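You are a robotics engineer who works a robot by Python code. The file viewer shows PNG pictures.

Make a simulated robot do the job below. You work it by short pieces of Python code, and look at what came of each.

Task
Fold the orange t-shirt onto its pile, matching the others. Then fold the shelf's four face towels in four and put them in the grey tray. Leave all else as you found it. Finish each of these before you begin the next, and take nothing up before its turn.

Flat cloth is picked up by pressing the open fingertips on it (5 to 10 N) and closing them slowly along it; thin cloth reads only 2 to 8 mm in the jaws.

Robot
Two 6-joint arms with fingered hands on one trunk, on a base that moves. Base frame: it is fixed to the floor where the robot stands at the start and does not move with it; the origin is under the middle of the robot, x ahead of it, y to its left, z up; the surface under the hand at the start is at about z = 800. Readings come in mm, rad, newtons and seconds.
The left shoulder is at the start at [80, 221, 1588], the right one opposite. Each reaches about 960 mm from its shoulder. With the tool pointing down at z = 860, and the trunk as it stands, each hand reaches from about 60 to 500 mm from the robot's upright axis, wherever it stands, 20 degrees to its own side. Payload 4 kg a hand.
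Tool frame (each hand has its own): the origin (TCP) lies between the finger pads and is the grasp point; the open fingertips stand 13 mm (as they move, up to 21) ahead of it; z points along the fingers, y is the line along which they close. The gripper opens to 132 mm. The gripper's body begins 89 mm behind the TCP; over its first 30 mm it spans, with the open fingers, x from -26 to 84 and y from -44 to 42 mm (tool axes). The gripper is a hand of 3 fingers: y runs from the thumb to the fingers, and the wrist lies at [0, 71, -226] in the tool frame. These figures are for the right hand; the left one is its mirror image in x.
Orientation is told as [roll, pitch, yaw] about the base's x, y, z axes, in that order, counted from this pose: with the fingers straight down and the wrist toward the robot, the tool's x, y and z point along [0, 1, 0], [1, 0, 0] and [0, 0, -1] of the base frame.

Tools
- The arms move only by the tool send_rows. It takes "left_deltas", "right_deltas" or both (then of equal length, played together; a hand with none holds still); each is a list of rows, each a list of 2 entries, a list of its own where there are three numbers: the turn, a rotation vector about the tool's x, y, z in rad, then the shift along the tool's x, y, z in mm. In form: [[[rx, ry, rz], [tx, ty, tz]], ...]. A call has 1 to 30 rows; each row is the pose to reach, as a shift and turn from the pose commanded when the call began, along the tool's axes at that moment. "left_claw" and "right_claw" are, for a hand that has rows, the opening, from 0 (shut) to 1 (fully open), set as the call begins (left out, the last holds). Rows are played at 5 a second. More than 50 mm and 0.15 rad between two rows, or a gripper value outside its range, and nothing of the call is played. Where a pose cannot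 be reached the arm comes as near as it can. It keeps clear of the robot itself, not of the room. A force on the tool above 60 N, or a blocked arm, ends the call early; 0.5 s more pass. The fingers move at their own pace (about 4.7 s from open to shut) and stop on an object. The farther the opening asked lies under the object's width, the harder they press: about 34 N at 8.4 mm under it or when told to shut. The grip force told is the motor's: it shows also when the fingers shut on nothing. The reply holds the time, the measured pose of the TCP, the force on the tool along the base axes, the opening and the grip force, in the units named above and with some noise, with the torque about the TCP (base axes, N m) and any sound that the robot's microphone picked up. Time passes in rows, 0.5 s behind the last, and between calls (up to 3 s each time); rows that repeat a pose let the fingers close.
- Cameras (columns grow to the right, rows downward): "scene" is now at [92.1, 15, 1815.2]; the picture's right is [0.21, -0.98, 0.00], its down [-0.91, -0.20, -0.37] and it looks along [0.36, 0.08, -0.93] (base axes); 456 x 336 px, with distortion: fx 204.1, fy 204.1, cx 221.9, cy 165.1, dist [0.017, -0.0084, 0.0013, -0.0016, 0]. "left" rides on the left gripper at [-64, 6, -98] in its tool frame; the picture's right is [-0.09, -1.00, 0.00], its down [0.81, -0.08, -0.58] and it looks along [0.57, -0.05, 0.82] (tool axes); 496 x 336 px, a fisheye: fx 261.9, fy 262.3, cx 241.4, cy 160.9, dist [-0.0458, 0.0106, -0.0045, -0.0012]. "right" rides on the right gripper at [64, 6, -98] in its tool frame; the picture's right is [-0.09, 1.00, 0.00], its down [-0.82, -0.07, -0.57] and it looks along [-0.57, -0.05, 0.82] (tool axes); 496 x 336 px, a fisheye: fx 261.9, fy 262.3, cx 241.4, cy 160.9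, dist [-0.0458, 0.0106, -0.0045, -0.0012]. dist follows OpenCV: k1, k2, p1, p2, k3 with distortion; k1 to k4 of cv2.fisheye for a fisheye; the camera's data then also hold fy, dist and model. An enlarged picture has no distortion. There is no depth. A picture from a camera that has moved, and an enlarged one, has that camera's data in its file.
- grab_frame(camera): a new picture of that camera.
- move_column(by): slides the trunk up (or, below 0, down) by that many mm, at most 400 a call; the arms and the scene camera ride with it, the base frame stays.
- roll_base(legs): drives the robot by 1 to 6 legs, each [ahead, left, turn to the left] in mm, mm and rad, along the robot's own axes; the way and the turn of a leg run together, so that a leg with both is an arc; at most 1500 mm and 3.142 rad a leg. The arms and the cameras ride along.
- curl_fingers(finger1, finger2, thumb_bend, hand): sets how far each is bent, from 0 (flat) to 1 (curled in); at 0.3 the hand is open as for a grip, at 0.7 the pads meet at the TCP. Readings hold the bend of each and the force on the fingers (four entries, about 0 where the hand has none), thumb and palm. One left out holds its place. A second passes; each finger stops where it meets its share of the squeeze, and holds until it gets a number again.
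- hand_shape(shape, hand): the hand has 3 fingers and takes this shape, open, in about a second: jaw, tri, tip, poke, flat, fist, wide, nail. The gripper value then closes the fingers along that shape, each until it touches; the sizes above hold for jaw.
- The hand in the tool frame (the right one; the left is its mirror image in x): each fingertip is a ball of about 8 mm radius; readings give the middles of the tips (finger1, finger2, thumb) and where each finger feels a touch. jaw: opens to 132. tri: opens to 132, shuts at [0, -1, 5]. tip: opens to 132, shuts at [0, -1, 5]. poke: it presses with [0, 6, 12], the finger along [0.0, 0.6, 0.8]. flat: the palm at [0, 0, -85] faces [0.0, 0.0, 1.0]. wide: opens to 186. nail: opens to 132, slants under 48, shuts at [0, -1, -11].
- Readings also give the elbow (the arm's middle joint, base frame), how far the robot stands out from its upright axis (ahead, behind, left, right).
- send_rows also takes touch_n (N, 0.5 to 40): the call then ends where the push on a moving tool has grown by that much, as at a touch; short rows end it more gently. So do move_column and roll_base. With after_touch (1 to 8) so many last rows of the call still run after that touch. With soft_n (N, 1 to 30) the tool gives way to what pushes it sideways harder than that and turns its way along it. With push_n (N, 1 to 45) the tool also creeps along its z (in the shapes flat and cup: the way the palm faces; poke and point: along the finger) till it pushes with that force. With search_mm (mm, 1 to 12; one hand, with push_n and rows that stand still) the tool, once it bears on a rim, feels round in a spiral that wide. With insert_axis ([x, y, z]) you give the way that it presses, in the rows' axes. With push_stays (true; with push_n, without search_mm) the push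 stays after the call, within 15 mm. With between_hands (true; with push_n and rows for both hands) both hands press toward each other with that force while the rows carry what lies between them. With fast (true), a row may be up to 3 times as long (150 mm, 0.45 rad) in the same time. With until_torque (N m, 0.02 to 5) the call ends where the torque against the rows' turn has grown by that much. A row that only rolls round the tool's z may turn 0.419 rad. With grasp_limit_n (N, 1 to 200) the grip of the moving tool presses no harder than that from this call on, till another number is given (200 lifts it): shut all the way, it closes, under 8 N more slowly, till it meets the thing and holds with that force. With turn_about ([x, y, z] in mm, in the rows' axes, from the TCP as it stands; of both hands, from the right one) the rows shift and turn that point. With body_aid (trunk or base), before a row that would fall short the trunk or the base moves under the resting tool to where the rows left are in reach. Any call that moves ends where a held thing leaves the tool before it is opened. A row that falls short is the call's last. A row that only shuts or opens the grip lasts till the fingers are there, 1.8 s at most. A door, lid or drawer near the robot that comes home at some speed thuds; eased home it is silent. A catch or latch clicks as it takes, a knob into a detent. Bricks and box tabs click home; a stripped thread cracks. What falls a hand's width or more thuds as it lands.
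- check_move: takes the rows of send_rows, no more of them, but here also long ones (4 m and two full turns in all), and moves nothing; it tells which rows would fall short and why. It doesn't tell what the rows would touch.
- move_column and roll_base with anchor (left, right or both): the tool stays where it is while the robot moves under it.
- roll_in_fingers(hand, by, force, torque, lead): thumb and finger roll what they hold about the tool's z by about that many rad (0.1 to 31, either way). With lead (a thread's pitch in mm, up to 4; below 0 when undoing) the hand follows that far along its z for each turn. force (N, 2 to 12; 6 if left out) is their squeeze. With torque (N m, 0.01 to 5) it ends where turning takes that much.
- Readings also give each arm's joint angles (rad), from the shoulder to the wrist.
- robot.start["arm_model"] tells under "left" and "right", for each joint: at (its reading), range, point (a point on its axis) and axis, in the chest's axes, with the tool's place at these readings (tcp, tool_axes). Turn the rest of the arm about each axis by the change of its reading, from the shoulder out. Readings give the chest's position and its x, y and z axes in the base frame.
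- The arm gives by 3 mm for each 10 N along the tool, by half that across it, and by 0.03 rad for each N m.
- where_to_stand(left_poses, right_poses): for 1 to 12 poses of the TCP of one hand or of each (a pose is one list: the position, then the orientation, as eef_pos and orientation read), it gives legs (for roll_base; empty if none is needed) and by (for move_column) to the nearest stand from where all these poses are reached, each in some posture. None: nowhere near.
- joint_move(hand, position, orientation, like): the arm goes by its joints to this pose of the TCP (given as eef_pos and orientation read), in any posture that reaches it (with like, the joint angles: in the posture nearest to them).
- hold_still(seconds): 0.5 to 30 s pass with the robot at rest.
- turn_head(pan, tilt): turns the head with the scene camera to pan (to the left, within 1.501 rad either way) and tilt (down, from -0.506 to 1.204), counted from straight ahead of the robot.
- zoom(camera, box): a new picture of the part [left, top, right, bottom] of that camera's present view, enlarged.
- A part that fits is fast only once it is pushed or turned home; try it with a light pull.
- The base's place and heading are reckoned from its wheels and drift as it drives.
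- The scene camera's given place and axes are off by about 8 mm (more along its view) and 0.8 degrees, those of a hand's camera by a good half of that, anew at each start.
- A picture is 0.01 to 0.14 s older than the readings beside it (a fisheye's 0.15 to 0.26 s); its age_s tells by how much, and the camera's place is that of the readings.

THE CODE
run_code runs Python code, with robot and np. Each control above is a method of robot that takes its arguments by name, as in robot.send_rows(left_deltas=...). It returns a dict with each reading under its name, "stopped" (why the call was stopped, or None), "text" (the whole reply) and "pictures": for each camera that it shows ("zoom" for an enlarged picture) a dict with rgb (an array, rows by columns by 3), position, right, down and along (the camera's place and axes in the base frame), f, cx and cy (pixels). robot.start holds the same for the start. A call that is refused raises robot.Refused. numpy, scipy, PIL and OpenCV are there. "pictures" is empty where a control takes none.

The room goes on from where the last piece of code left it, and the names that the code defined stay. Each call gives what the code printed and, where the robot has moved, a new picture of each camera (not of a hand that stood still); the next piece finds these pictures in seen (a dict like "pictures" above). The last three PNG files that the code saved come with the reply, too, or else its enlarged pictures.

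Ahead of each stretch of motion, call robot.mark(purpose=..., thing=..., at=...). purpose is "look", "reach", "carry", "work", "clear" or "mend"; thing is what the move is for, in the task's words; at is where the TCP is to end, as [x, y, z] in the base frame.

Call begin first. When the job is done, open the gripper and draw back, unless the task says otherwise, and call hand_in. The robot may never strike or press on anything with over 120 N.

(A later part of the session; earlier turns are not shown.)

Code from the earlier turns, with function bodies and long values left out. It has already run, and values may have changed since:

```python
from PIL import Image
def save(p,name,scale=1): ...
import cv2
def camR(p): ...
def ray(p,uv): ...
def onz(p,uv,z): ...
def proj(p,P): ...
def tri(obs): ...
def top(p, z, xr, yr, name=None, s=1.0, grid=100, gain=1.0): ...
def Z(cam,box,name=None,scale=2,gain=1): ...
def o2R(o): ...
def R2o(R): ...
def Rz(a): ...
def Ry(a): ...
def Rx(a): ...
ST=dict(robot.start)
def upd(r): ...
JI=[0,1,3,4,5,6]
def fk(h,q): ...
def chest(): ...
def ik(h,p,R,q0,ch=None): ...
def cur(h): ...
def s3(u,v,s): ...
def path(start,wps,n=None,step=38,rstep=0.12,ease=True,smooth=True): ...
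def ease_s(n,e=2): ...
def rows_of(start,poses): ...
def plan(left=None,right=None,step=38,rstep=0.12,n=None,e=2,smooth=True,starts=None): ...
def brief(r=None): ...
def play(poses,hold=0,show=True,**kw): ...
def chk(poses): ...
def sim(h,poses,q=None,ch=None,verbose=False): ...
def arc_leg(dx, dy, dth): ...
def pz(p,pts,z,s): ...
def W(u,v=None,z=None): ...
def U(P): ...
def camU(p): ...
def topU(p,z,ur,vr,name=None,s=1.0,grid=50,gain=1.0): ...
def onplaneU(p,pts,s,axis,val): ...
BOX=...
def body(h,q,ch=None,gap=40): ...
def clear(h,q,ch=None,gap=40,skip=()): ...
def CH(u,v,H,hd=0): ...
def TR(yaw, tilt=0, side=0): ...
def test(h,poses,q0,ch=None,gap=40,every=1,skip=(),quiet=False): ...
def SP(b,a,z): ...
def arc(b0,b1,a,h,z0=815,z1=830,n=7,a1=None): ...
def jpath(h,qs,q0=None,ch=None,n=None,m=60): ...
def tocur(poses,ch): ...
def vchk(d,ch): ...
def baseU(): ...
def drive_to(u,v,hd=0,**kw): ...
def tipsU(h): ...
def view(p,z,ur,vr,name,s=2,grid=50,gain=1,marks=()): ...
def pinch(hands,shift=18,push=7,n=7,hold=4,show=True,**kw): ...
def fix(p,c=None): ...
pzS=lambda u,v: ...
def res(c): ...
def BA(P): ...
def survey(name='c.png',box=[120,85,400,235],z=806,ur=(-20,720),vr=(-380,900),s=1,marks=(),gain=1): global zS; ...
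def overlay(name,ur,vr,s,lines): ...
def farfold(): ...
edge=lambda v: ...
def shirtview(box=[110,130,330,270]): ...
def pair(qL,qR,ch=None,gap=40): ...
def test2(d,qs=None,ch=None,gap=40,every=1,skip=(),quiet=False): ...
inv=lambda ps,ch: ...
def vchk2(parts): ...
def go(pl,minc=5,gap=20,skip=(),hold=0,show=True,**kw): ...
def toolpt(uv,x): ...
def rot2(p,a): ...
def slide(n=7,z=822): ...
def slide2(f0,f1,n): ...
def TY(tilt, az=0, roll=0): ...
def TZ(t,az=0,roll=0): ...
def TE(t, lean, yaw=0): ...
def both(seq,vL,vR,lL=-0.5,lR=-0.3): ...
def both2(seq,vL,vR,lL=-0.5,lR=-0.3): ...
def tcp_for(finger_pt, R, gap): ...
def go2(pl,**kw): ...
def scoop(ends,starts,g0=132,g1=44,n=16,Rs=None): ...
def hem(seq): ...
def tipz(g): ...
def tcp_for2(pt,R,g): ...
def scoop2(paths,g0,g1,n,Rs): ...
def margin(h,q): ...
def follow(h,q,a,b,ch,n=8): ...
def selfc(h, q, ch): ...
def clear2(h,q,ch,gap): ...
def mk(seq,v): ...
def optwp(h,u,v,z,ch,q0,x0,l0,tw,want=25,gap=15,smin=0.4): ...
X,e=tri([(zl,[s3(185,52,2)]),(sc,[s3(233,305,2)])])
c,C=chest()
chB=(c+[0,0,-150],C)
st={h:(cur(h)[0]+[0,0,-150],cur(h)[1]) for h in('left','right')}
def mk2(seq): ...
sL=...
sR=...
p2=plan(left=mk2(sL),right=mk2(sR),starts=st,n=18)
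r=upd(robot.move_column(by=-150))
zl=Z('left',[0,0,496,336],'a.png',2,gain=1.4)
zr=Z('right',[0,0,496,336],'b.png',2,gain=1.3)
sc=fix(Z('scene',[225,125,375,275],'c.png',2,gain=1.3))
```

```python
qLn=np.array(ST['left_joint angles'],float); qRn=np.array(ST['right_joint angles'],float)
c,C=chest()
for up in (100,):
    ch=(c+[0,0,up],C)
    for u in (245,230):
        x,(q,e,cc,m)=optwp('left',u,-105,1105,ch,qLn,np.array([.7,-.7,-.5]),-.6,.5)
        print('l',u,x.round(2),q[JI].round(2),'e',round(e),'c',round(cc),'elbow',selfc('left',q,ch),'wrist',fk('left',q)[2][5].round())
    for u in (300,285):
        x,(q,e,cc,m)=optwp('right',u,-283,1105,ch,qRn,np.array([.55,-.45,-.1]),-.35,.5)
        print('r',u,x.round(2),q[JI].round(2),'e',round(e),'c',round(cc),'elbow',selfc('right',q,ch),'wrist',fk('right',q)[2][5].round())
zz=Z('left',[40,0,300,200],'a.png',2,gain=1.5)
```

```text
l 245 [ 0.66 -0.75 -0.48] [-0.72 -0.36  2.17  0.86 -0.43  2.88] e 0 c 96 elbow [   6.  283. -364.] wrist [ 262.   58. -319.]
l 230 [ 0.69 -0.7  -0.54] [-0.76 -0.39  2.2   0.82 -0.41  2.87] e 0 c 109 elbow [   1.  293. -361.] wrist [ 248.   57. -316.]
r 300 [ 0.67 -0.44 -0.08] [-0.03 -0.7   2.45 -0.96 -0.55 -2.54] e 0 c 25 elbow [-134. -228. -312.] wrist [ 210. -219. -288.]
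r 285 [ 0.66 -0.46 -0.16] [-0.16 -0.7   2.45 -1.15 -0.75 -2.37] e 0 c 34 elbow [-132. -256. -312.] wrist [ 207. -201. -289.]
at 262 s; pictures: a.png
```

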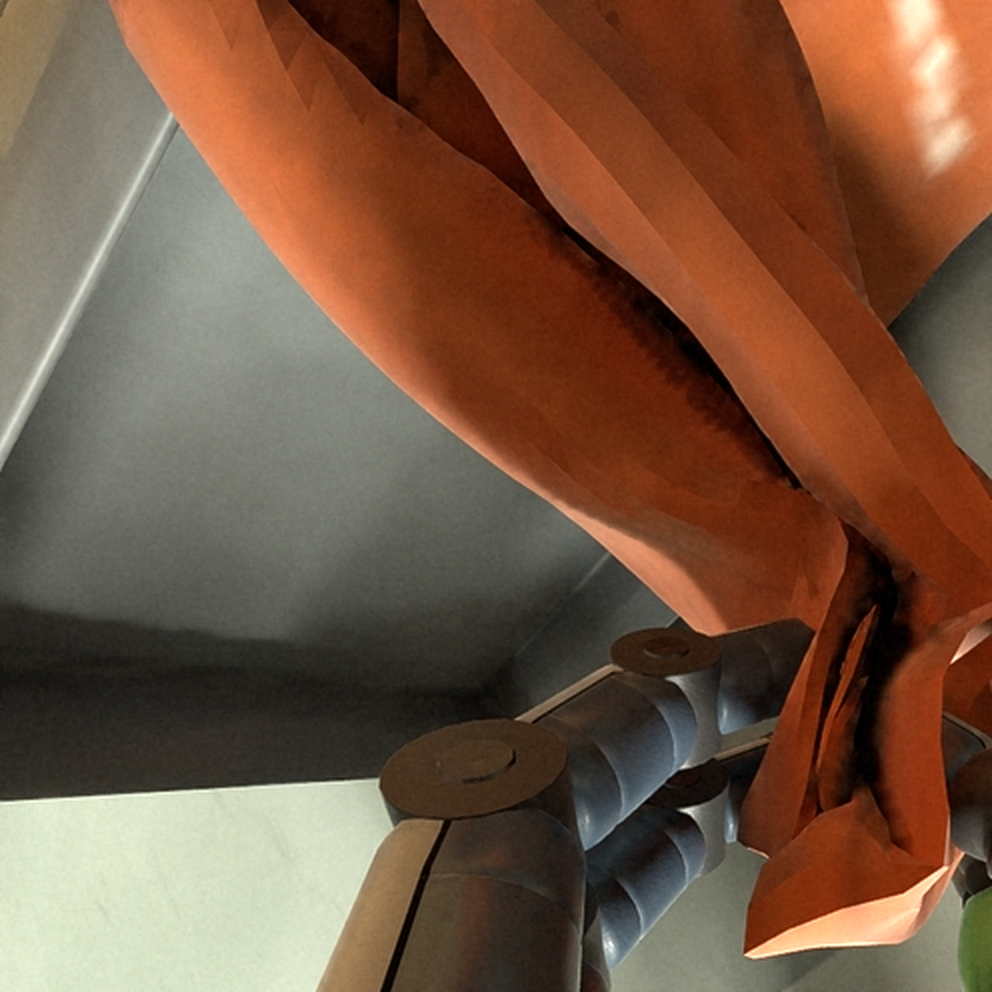

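```python
c,C=chest(); ch=(c+[0,0,95],C)
st={h:(cur(h)[0]+[0,0,95],cur(h)[1]) for h in('left','right')}
sL=[(243,-104,1115,.68,-.72,-.51),(238,-107,1080,.66,-.72,-.48)]
sR=[(288,-282,1115,.62,-.46,-.2),(286,-285,1080,.6,-.45,-.16)]
p2=plan(left=mk2(sL),right=mk2(sR),starts=st,n=8)
q2=test2(p2,ch=ch,gap=15,every=2)
r=vchk2([(p2,ch)])
if 'every row' in r['text']:
    robot.mark(purpose='mend',thing='orange t-shirt',at=list(W(238,-107,1080)))
    r=upd(robot.move_column(by=95))
    r=go2(plan(left=mk2(sL),right=mk2(sR),n=9),gap=15)
    zl=Z('left',[0,0,496,336],'a.png',2,gain=1.4)
    zr=Z('right',[0,0,496,336],'b.png',2,gain=1.3)
    sc=fix(Z('scene',[225,145,375,295],'c.png',2,gain=1.3))
```

```text
l [ 270  -87 1142] [-0.63 -0.32  2.27  0.79 -0.58  2.94] e0 (73, 'cam', 'shelf') r [ 304 -267 1142] [-0.28 -0.48  2.52 -1.01 -1.14 -2.66] e0 (56, 'cam', 'right') (54, 'flange', 'wrist')
 l [ 252  -99 1129] [-0.7  -0.34  2.25  0.76 -0.51  2.96] e0 (90, 'cam', 'shelf') r [ 292 -278 1127] [-0.22 -0.59  2.51 -1.03 -0.98 -2.57] e0 (43, 'cam', 'right') (62, 'flange', 'wrist')
 l [ 241 -105 1108] [-0.74 -0.36  2.2   0.78 -0.44  2.94] e0 (100, 'cam', 'shelf') r [ 287 -283 1106] [-0.17 -0.66  2.47 -1.05 -0.83 -2.48] e0 (34, 'cam', 'right') (70, 'flange', 'wrist')
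 l [ 238 -107 1085] [-0.77 -0.38  2.15  0.78 -0.37  2.93] e0 (106, 'cam', 'shelf') r [ 286 -285 1085] [-0.12 -0.68  2.42 -1.05 -0.74 -2.46] e0 (30, 'cam', 'right') (74, 'flange', 'wrist')
 l [ 238 -107 1080] [-0.77 -0.38  2.14  0.79 -0.35  2.92] e0 (107, 'cam', 'shelf') r [ 286 -285 1080] [-0.11 -0.68  2.41 -1.05 -0.73 -2.46] e0 (29, 'cam', 'right') (75, 'flange', 'wrist')
max err 0.0 jump 0.1 {'left': (73, 'cam', 'shelf'), 'right': (29, 'cam', 'right'), 'pair': (54, 'flange', 'wrist')}
every row is in reach
rows 9 clear (29, 'cam', 'right', 'right', 8) ikerr 0.0 reach True
left pos [209.5, -155.6, 1080.7] ori [0.719, 0.66, 2.447] F [0.1, 0.2, -0.3] gap 13.8 grip 24.8 q [-0.782, -0.379, 0.0, 2.145, 0.747, -0.346, 2.958]
right pos [218.7, -339.3, 1081.0] ori [0.452, 0.604, 2.768] F [-4.5, -0.7, 0.3] gap 12.7 grip 24.8 q [-0.108, -0.688, 0.0, 2.419, -1.051, -0.717, -2.454]
t 268.7 base [-70.9, 58.4, -0.207] chest [-73.8, 61.7, 1504.6] stopped: None
at 271 s; pictures: scene, right, left, a.png, b.png, c.png
```

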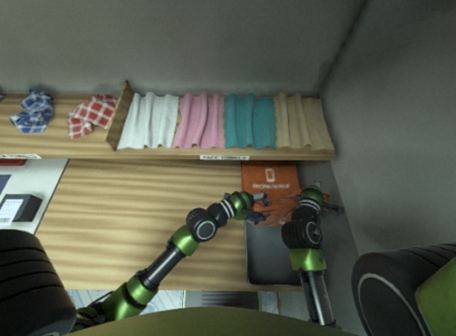

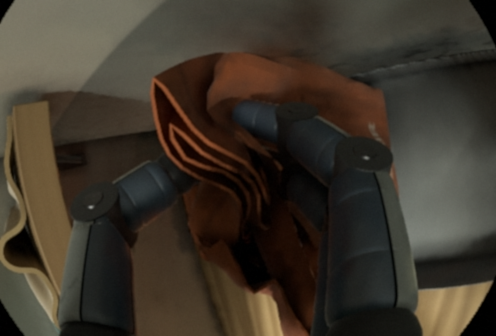

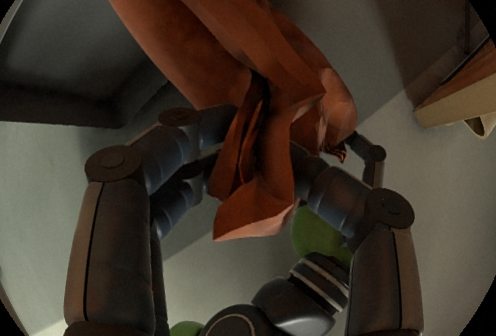

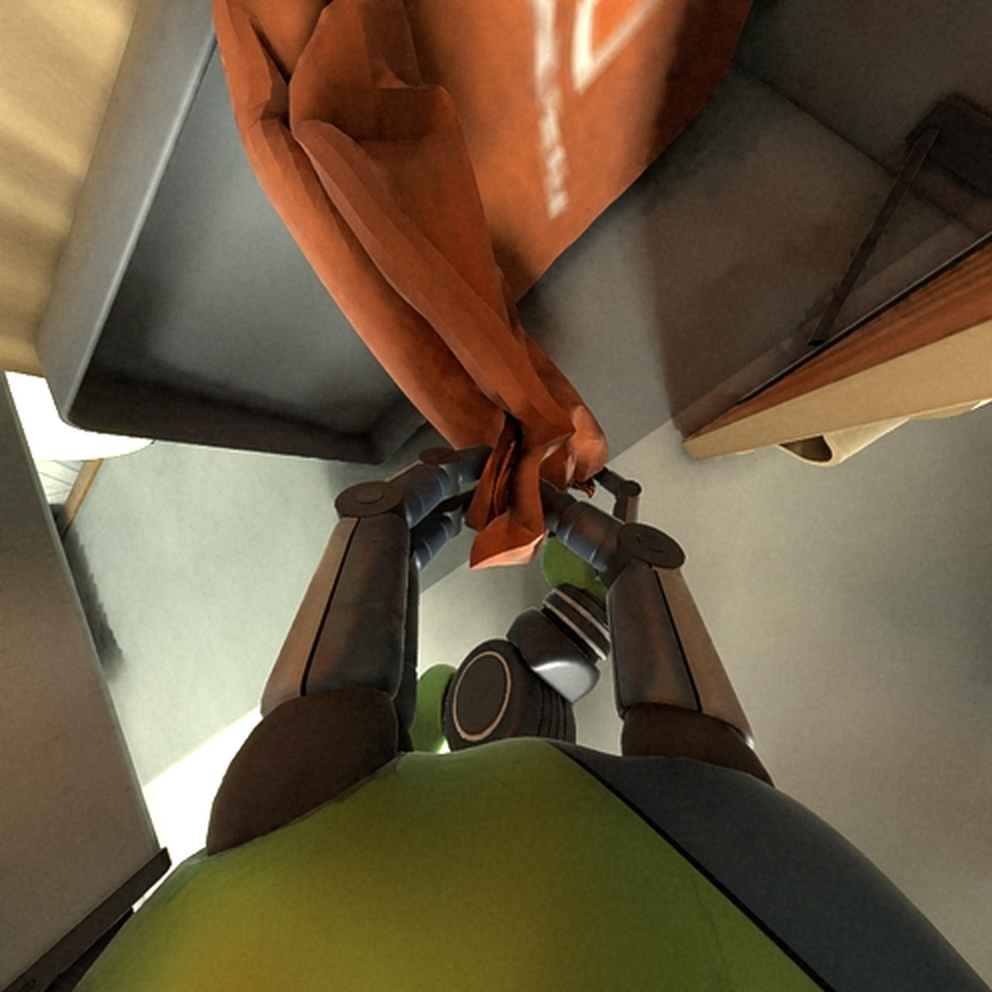

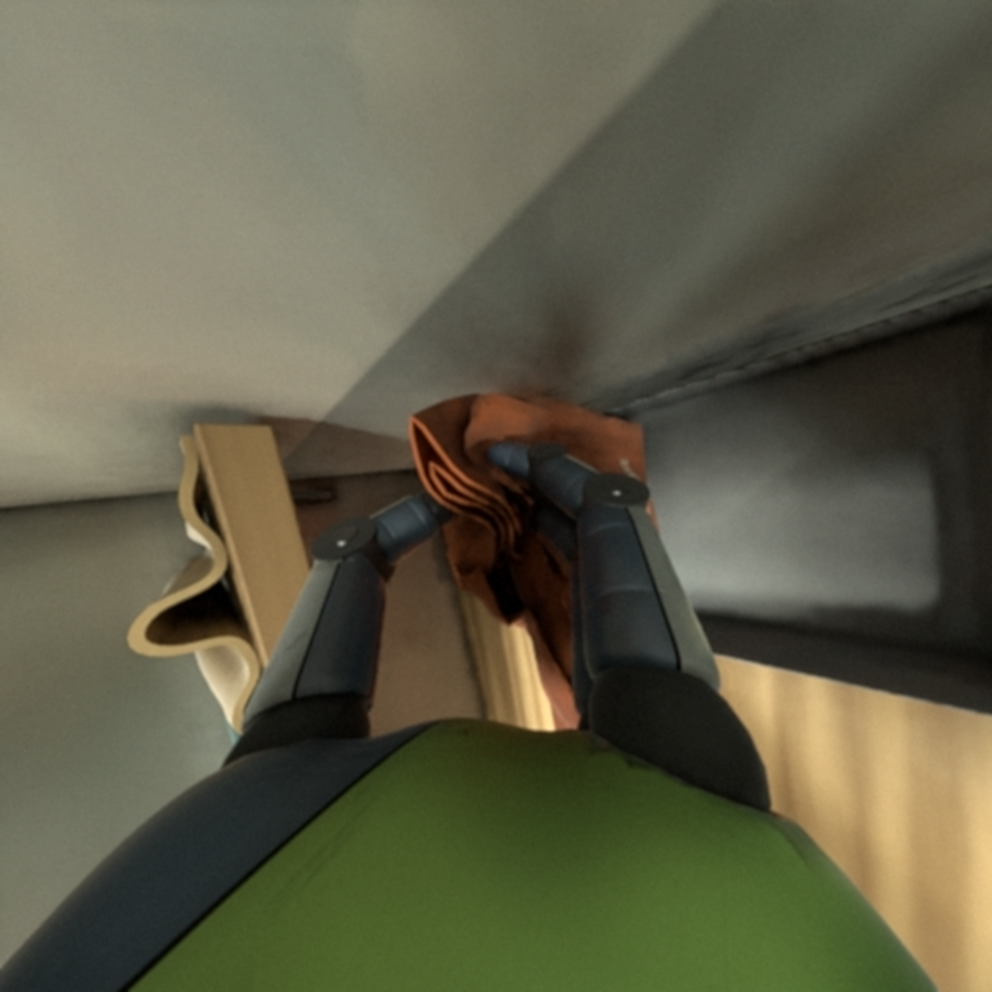

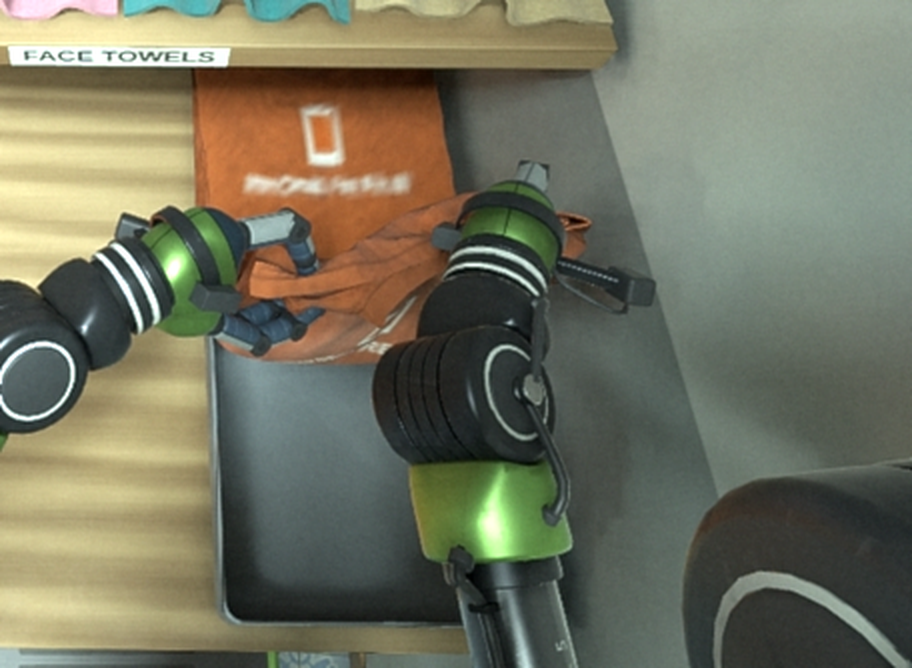

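```python
zl=Z('left',[60,0,300,20],'a.png',2,gain=1.4)
sc=fix(Z('scene',[235,195,295,240],'c.png',2,gain=1.3))
```

```text
at 272 s; pictures: a.png, c.png
```

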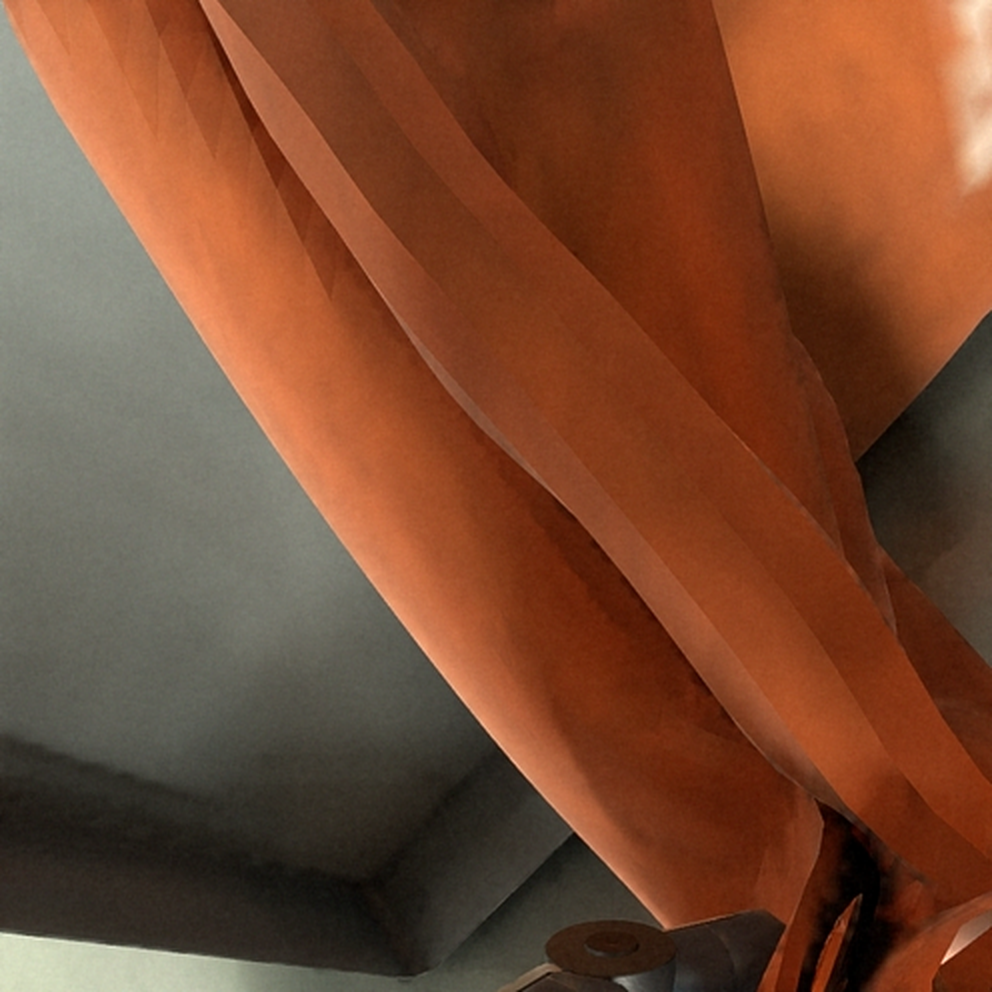

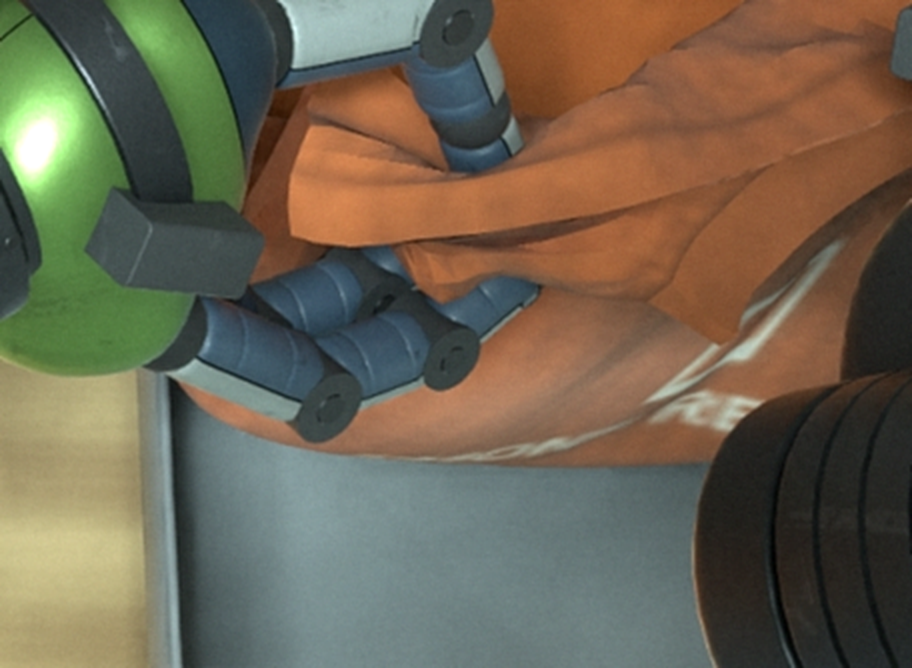

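```python
zl=Z('left',[0,0,496,336],'a.png',2,gain=1.4)
im=np.array(Image.open('a.png'))
def draw(im,p,ptsU,s,col=(0,255,0),n=20):
    for a,b in zip(ptsU[:-1],ptsU[1:]):
        P=np.array([W(*(np.array(a)+(np.array(b)-np.array(a))*t)) for t in np.linspace(0,1,n)])
        uv=(proj(p,P)+.5)*s-.5
        for x,y in zip(uv[:-1],uv[1:]):
            if np.abs(x).max()<5000 and np.abs(y).max()<5000: cv2.line(im,tuple(int(k) for k in x),tuple(int(k) for k in y),col,1)
rim=[(24,-54,866),(304,-54,866),(304,-336,866),(24,-336,866),(24,-54,866)]
pile=[(328,-55,836),(655,-55,836),(655,-335,836),(328,-335,836),(328,-55,836)]
draw(im,zl,rim,2); draw(im,zl,pile,2,(0,255,255)); Image.fromarray(im).save('a.png')
for v in (-55,-70): print(onplaneU(zl,[(290,100),(215,0),(260,120),(450,440),(350,0)],2,1,v).round())
g=robot.grab_frame(camera='left')['pictures']['left']; a=np.clip(np.asarray(g['rgb']).astype(float)*1.8,0,255); save({'rgb':a},'b.png',2)
im=np.array(Image.open('b.png')); draw(im,g,rim,2); draw(im,g,pile,2,(0,255,255)); Image.fromarray(im).save('b.png')
print(U(np.array(zl['position'])))
```

```text
[[ 271.  -55.  936.]
 [ 272.  -55.  865.]
 [ 259.  -55.  925.]
 [ 249.  -55. 1071.]
 [ 303.  -55.  941.]]
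[[ 272.  -70.  894.]
 [ 273.  -70.  805.]
 [ 256.  -70.  880.]
 [ 244.  -70. 1064.]
 [ 312.  -70.  901.]]
[ 268.23087063    4.42832239 1102.2       ]
at 272 s; pictures: a.png, b.png
```

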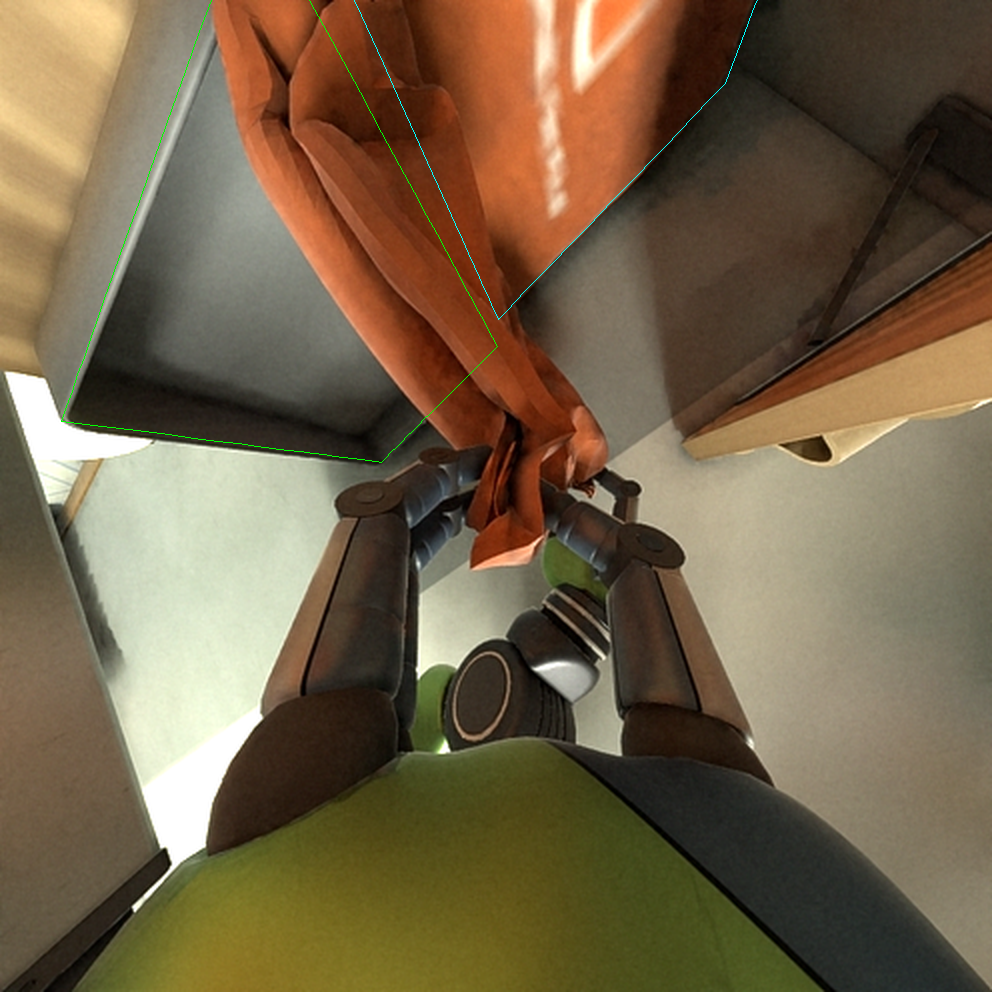

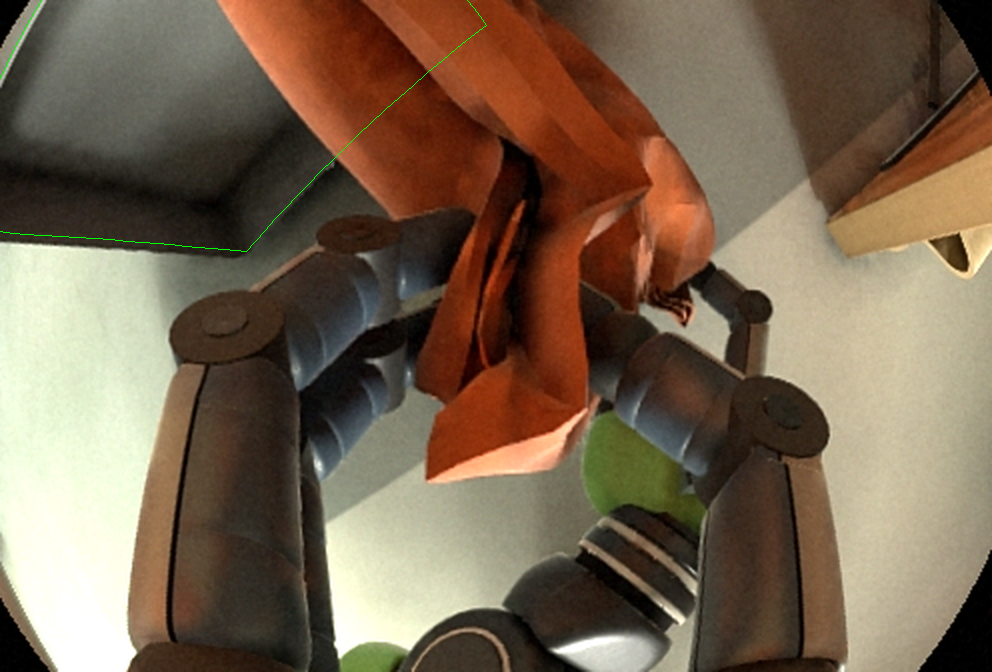

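```python
sL=[(282,-107,1100,.70,-.68,-.48),(328,-107,1080,.74,-.66,-.44),(352,-107,1045,.72,-.64,-.42)]
sR=[(312,-288,1090,.62,-.45,-.18),(342,-290,1068,.66,-.44,-.18),(366,-291,1036,.68,-.43,-.18)]
p2=plan(left=mk2(sL),right=mk2(sR),n=10)
q2=test2(p2,gap=15,every=1)
r=chk(p2)
```

```text
l [ 243 -107 1085] [-0.76 -0.37  2.15  0.77 -0.37  2.94] e0 (102, 'cam', 'shelf') r [ 290 -285 1084] [-0.11 -0.66  2.42 -1.04 -0.73 -2.47] e0 (29, 'cam', 'right') (74, 'flange', 'wrist')
 l [ 254 -107 1092] [-0.74 -0.35  2.15  0.76 -0.39  2.93] e0 (91, 'cam', 'shelf') r [ 299 -287 1088] [-0.11 -0.64  2.41 -1.02 -0.74 -2.5 ] e0 (29, 'cam', 'right') (73, 'flange', 'wrist')
 l [ 270 -107 1099] [-0.71 -0.31  2.14  0.78 -0.42  2.91] e0 (76, 'cam', 'shelf') r [ 311 -288 1090] [-0.1  -0.6   2.4  -1.01 -0.75 -2.52] e0 (28, 'cam', 'right') (72, 'flange', 'wrist')
 l [ 286 -107 1100] [-0.68 -0.29  2.12  0.8  -0.43  2.87] e0 (62, 'cam', 'shelf') r [ 322 -289 1087] [-0.09 -0.57  2.37 -1.01 -0.73 -2.51] e0 (27, 'cam', 'right') (75, 'flange', 'wrist')
 l [ 304 -107 1095] [-0.66 -0.26  2.08  0.85 -0.41  2.81] e0 (47, 'cam', 'shelf') r [ 333 -290 1077] [-0.08 -0.55  2.32 -1.04 -0.71 -2.47] e0 (26, 'cam', 'right') (79, 'fing', 'flange')
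 l [ 320 -107 1086] [-0.64 -0.24  2.03  0.92 -0.39  2.73] e0 (35, 'cam', 'shelf') r [ 342 -290 1068] [-0.07 -0.52  2.28 -1.07 -0.68 -2.43] e0 (26, 'cam', 'right') (82, 'fing', 'flange')
 l [ 333 -107 1076] [-0.63 -0.22  1.98  0.97 -0.37  2.67] e0 (28, 'cam', 'shelf') r [ 351 -290 1058] [-0.06 -0.5   2.23 -1.1  -0.66 -2.39] e0 (25, 'cam', 'right') (84, 'fing', 'flange')
 l [ 344 -107 1062] [-0.62 -0.2   1.93  1.01 -0.36  2.62] e0 (29, 'cam', 'shelf') r [ 359 -291 1047] [-0.05 -0.49  2.19 -1.13 -0.63 -2.35] e0 (24, 'cam', 'right') (87, 'fing', 'flange')
 l [ 349 -107 1051] [-0.61 -0.19  1.9   1.05 -0.34  2.58] e0 (30, 'flange', 'shelf') r [ 364 -291 1040] [-0.05 -0.47  2.16 -1.16 -0.62 -2.32] e0 (24, 'cam', 'right') (90, 'fing', 'flange')
 l [ 352 -107 1045] [-0.61 -0.18  1.88  1.07 -0.33  2.55] e0 (28, 'flange', 'shelf') r [ 366 -291 1036] [-0.05 -0.47  2.14 -1.17 -0.61 -2.3 ] e0 (24, 'cam', 'right') (91, 'fing', 'flange')
max err 0.0 jump 0.08 {'left': (28, 'cam', 'shelf'), 'right': (24, 'cam', 'right'), 'pair': (72, 'flange', 'wrist')}
every row is in reach
left fingertips at the last pose, as now bent (base frame): [[324.0, -172.0, 1029.0], [306.0, -182.0, 1041.0], [328.0, -183.0, 1052.0]]
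right fingertips at the last pose, as now bent (base frame): [[282.0, -370.0, 1030.0], [297.0, -353.0, 1022.0], [301.0, -365.0, 1040.0]]
at 272 s; pictures: scene
```

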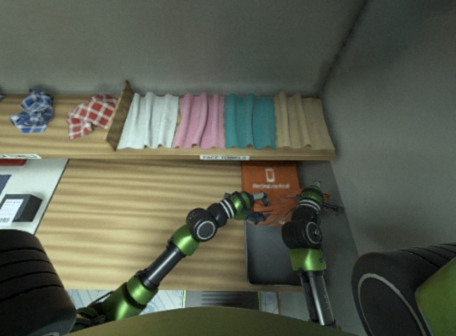

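```python
robot.mark(purpose='carry',thing='orange t-shirt',at=list(W(590,-107,864)))
r=go2(p2,gap=15)
zl=Z('left',[0,0,496,336],'a.png',2,gain=1.4)
zr=Z('right',[0,0,496,336],'b.png',2,gain=1.3)
sc=fix(Z('scene',[225,145,355,245],'c.png',2,gain=1.3))
```

```text
rows 10 clear (24, 'cam', 'right', 'right', 7) ikerr 0.0 reach True
left pos [321.5, -179.4, 1045.3] ori [0.639, 0.724, 2.503] F [0.1, 1.2, -1.0] gap 13.8 grip 25.4 q [-0.616, -0.185, 0.0, 1.881, 1.079, -0.33, 2.539]
right pos [295.8, -362.5, 1035.7] ori [0.429, 0.674, 2.747] F [-4.2, -1.4, 0.6] gap 12.7 grip 24.8 q [-0.042, -0.475, 0.0, 2.152, -1.157, -0.607, -2.309]
t 274.5 base [-70.9, 58.4, -0.207] chest [-73.1, 61.4, 1504.6] stopped: None
at 275 s; pictures: scene, right, left, a.png, b.png, c.png
```

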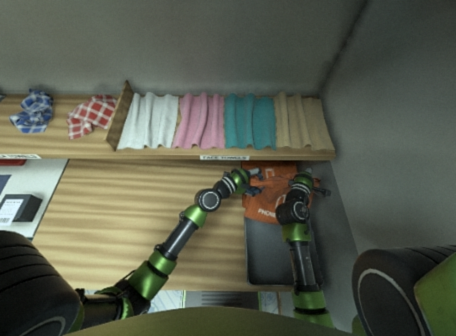

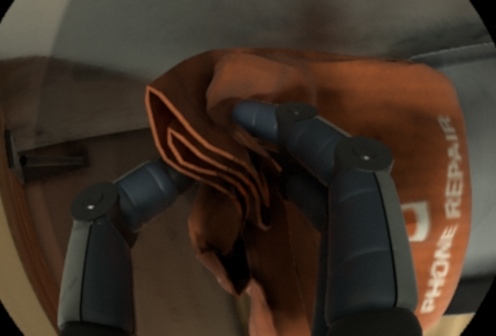

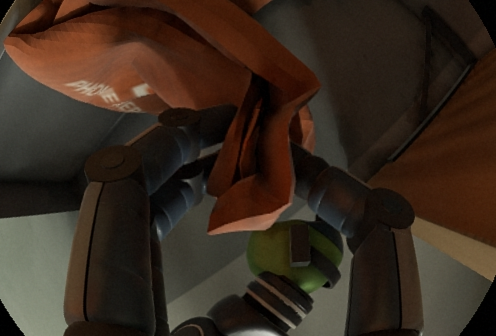

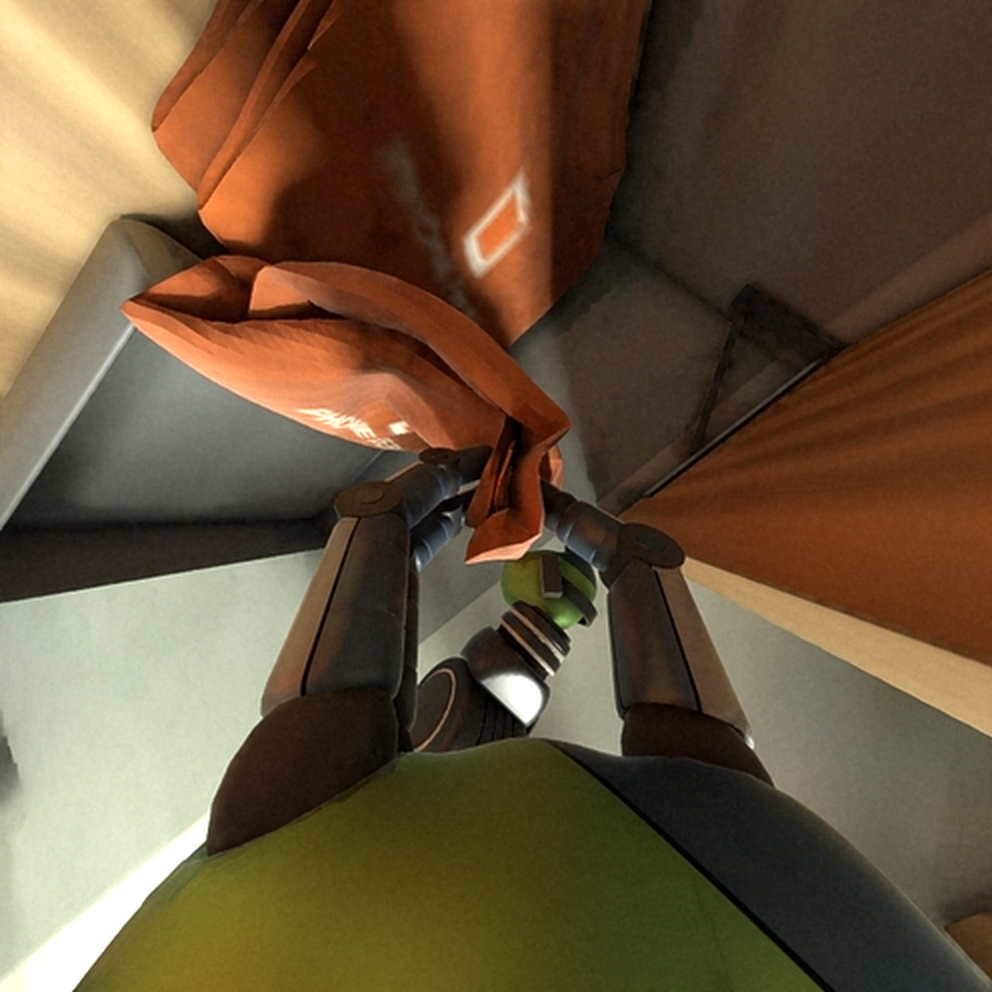

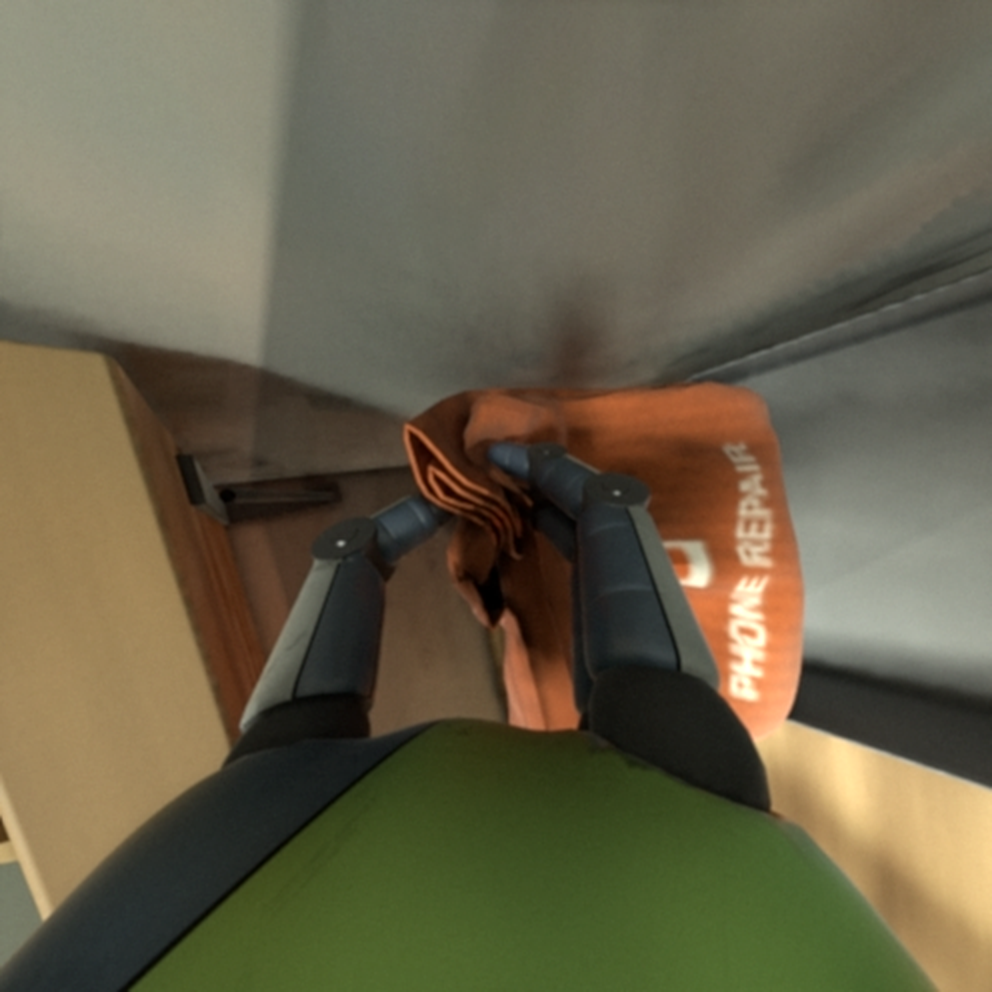

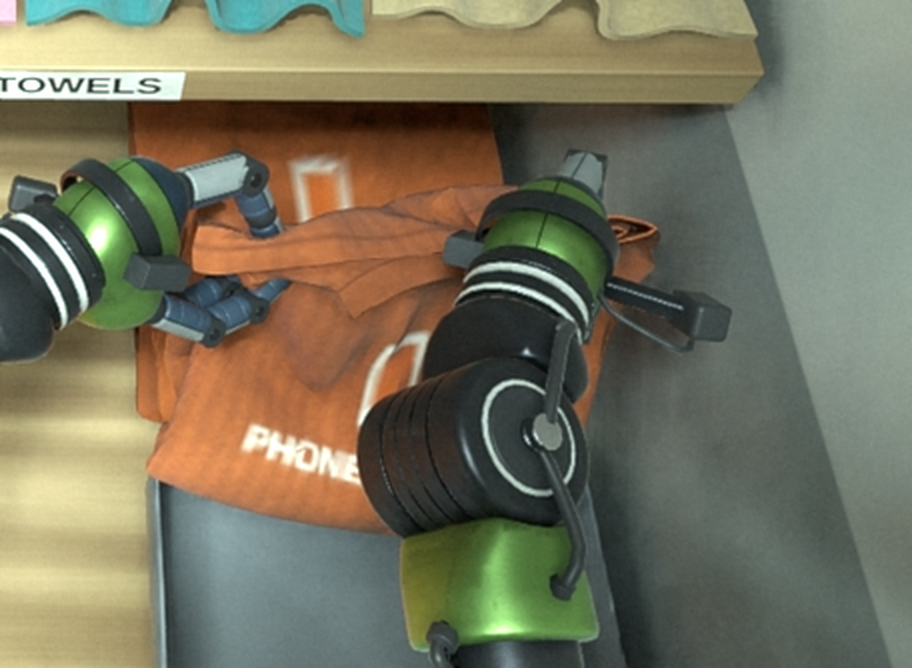

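```python
c,C=chest(); ch=(c+[0,0,-100],C)
sL=[(398,-107,995,.71,-.63,-.41),(452,-107,947,.66,-.6,-.37),(505,-107,908,.56,-.57,-.34),(552,-107,880,.45,-.54,-.32)]
sR=[(410,-291,988,.68,-.43,-.19),(466,-291,943,.64,-.42,-.19),(520,-291,906,.56,-.42,-.18),(568,-291,879,.45,-.42,-.18)]
p2=plan(left=mk2(sL),right=mk2(sR),n=16)
q2=test2(p2,ch=ch,gap=15,every=3)
r=vchk2([({h:[cur(h)] for h in p2},ch),(p2,ch)])
if 'every row' in r['text']:
    r=upd(robot.move_column(by=-100,anchor='both')); brief(r)
    r=go2(plan(left=mk2(sL),right=mk2(sR),n=16),gap=15)
    zl=Z('left',[0,0,496,336],'a.png',2,gain=1.4)
    zr=Z('right',[0,0,496,336],'b.png',2,gain=1.3)
    sc=fix(Z('scene',[225,135,345,225],'c.png',2,gain=1.3))
```

```text
l [ 356 -107 1040] [-0.59 -0.13  2.11  0.66 -0.53  3.  ] e3 (24, 'flange', 'shelf') r [ 370 -291 1031] [-0.05 -0.42  2.39 -0.85 -0.78 -2.71] e0 (24, 'cam', 'right') (84, 'flange', 'wrist')
 l [ 390 -107 1004] [-0.56 -0.08  1.96  0.78 -0.48  2.87] e0 (15, 'flange', 'shelf') r [ 403 -291  995] [-0.05 -0.34  2.23 -0.94 -0.72 -2.59] e0 (23, 'flange', 'shelf') (82, 'flange', 'wrist')
 l [ 430 -107  965] [-0.52 -0.01  1.79  0.85 -0.44  2.78] e0 (34, 'flange', 'shelf') r [ 445 -291  959] [-0.03 -0.24  2.06 -0.96 -0.69 -2.55] e0 (23, 'cam', 'right') (79, 'flange', 'wrist')
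 l [ 474 -107  930] [-0.49  0.1   1.6   0.85 -0.42  2.76] e0 (33, 'wrist', 'shelf') r [ 489 -291  926] [-0.02 -0.11  1.87 -0.94 -0.67 -2.55] e0 (22, 'cam', 'right') (75, 'flange', 'wrist')
 l [ 520 -107  899] [-0.47  0.23  1.39  0.8  -0.42  2.8 ] e0 (29, 'wrist', 'shelf') r [ 536 -291  897] [-0.01  0.04  1.67 -0.89 -0.67 -2.59] e0 (17, 'wrist', 'shelf') (70, 'flange', 'wrist')
 l [ 552 -107  880] [-0.45  0.35  1.21  0.76 -0.43  2.84] e0 (35, 'wrist', 'shelf') r [ 568 -291  879] [-0.    0.15  1.51 -0.84 -0.69 -2.63] e0 (19, 'cam', 'right') (65, 'flange', 'wrist')
max err 3.4 jump 0.08 {'left': (15, 'flange', 'shelf'), 'right': (17, 'wrist', 'shelf'), 'pair': (65, 'flange', 'wrist')}
left hand would fall short: row 1 (row 1: joint 6 at its end (1 is at the shoulder); short by 12.0 mm and 0.0 rad; another posture of the arm reaches the last pose; with body_aid the robot looks for a place from which the rows are in reach)
at 275 s; pictures: scene
```

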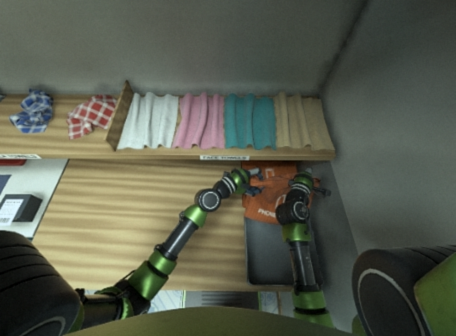

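```python
c,C=chest(); ch=(c+[0,0,-72],C)
p3=plan(left=mk2(sL+[(585,-107,866,.33,-.52,-.3),(612,-107,862,.25,-.5,-.3)]),right=mk2(sR+[(600,-291,866,.33,-.42,-.18),(628,-291,862,.25,-.42,-.18)]),n=20)
q2=test2(p3,ch=ch,gap=15,every=2)
r=vchk2([({h:[cur(h)] for h in p3},ch),(p3,ch)])
```

```text
l [ 356 -107 1041] [-0.6  -0.15  2.05  0.72 -0.47  2.93] e0 (25, 'flange', 'shelf') r [ 370 -291 1031] [-0.05 -0.44  2.32 -0.93 -0.72 -2.6 ] e0 (24, 'cam', 'right') (85, 'flange', 'wrist')
 l [ 376 -107 1018] [-0.57 -0.12  1.95  0.83 -0.44  2.81] e0 (15, 'flange', 'shelf') r [ 390 -291 1008] [-0.05 -0.39  2.22 -0.99 -0.69 -2.53] e0 (24, 'cam', 'right') (85, 'flange', 'wrist')
 l [ 401 -107  992] [-0.54 -0.07  1.83  0.96 -0.42  2.67] e0 (19, 'flange', 'shelf') r [ 415 -291  983] [-0.04 -0.33  2.1  -1.04 -0.66 -2.46] e0 (23, 'flange', 'shelf') (85, 'flange', 'wrist')
 l [ 428 -107  967] [-0.53 -0.01  1.72  1.   -0.39  2.62] e0 (33, 'flange', 'shelf') r [ 443 -291  960] [-0.03 -0.25  1.99 -1.05 -0.64 -2.43] e0 (23, 'cam', 'right') (82, 'flange', 'wrist')
 l [ 456 -107  944] [-0.51  0.05  1.6   1.03 -0.37  2.57] e0 (36, 'wrist', 'shelf') r [ 472 -291  939] [-0.02 -0.17  1.87 -1.05 -0.63 -2.42] e0 (23, 'cam', 'right') (80, 'flange', 'wrist')
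 l [ 485 -107  922] [-0.49  0.13  1.46  1.   -0.37  2.6 ] e0 (24, 'wrist', 'shelf') r [ 501 -291  918] [-0.02 -0.08  1.74 -1.02 -0.62 -2.44] e0 (21, 'cam', 'right') (77, 'flange', 'wrist')
 l [ 515 -107  901] [-0.47  0.23  1.32  0.97 -0.37  2.63] e0 (25, 'wrist', 'shelf') r [ 532 -291  899] [-0.01  0.02  1.6  -0.98 -0.62 -2.47] e0 (15, 'wrist', 'shelf') (73, 'flange', 'wrist')
 l [ 547 -107  883] [-0.45  0.34  1.14  0.93 -0.37  2.66] e0 (31, 'wrist', 'shelf') r [ 563 -291  881] [-0.    0.14  1.45 -0.93 -0.63 -2.52] e0 (19, 'cam', 'right') (68, 'flange', 'wrist')
 l [ 577 -107  868] [-0.43  0.48  0.93  0.84 -0.38  2.75] e0 (31, 'wrist', 'shelf') r [ 593 -291  868] [ 0.    0.28  1.27 -0.84 -0.67 -2.61] e0 (17, 'cam', 'right') (63, 'flange', 'wrist')
 l [ 606 -107  863] [-0.42  0.66  0.65  0.85 -0.38  2.73] e0 (16, 'fore', 'shelf') r [ 622 -291  862] [ 0.01  0.41  1.09 -0.78 -0.69 -2.66] e0 (15, 'cam', 'right') (60, 'flange', 'wrist')
 l [ 612 -107  862] [-0.41  0.71  0.56  0.89 -0.37  2.69] e0 (5, 'fore', 'shelf') r [ 628 -291  862] [ 0.01  0.44  1.05 -0.78 -0.69 -2.67] e0 (14, 'wrist', 'shelf') (59, 'flange', 'wrist')
max err 0.0 jump 0.14 {'left': (5, 'fore', 'shelf'), 'right': (14, 'wrist', 'shelf'), 'pair': (59, 'flange', 'wrist')}
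every row is in reach
at 275 s; pictures: scene
```

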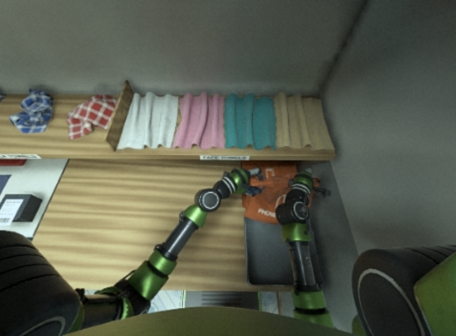

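```python
r=upd(robot.move_column(by=-75,anchor='both')); brief(r)
r=go2(plan(left=mk2(sL),right=mk2(sR),n=16),gap=15)
zl=Z('left',[0,0,496,336],'a.png',2,gain=1.4)
zr=Z('right',[0,0,496,336],'b.png',2,gain=1.3)
sc=fix(Z('scene',[225,135,345,225],'c.png',2,gain=1.3))
```

```text
left pos [321.6, -179.2, 1045.4] ori [0.639, 0.724, 2.503] F [0.1, 0.7, -0.8] gap 13.8 grip 25.0 q [-0.616, -0.159, 0.0, 2.08, 0.67, -0.476, 2.981]
right pos [295.7, -362.7, 1035.6] ori [0.429, 0.674, 2.747] F [-4.5, -1.2, 0.8] gap 12.7 grip 25.1 q [-0.04, -0.45, 0.0, 2.358, -0.902, -0.726, -2.63]
t 276.3 base [-70.9, 58.4, -0.207] chest [-73.0, 61.3, 1429.4] stopped: None
rows 16 clear (15, 'flange', 'shelf', 'left', 2) ikerr 0.0 reach True
left pos [516.2, -221.8, 878.7] ori [0.545, 0.443, 2.608] F [-0.9, 1.5, 0.0] gap 13.6 grip 25.2 q [-0.449, 0.353, 0.0, 1.134, 0.883, -0.382, 2.71]
right pos [492.8, -405.7, 880.0] ori [0.417, 0.455, 2.751] F [-5.6, -1.5, 2.5] gap 12.4 grip 24.7 q [0.002, 0.145, 0.0, 1.454, -0.904, -0.634, -2.548]
t 280.9 base [-70.9, 58.4, -0.207] chest [-71.4, 60.7, 1429.4] stopped: None
at 282 s; pictures: scene, right, left, a.png, b.png, c.png
```

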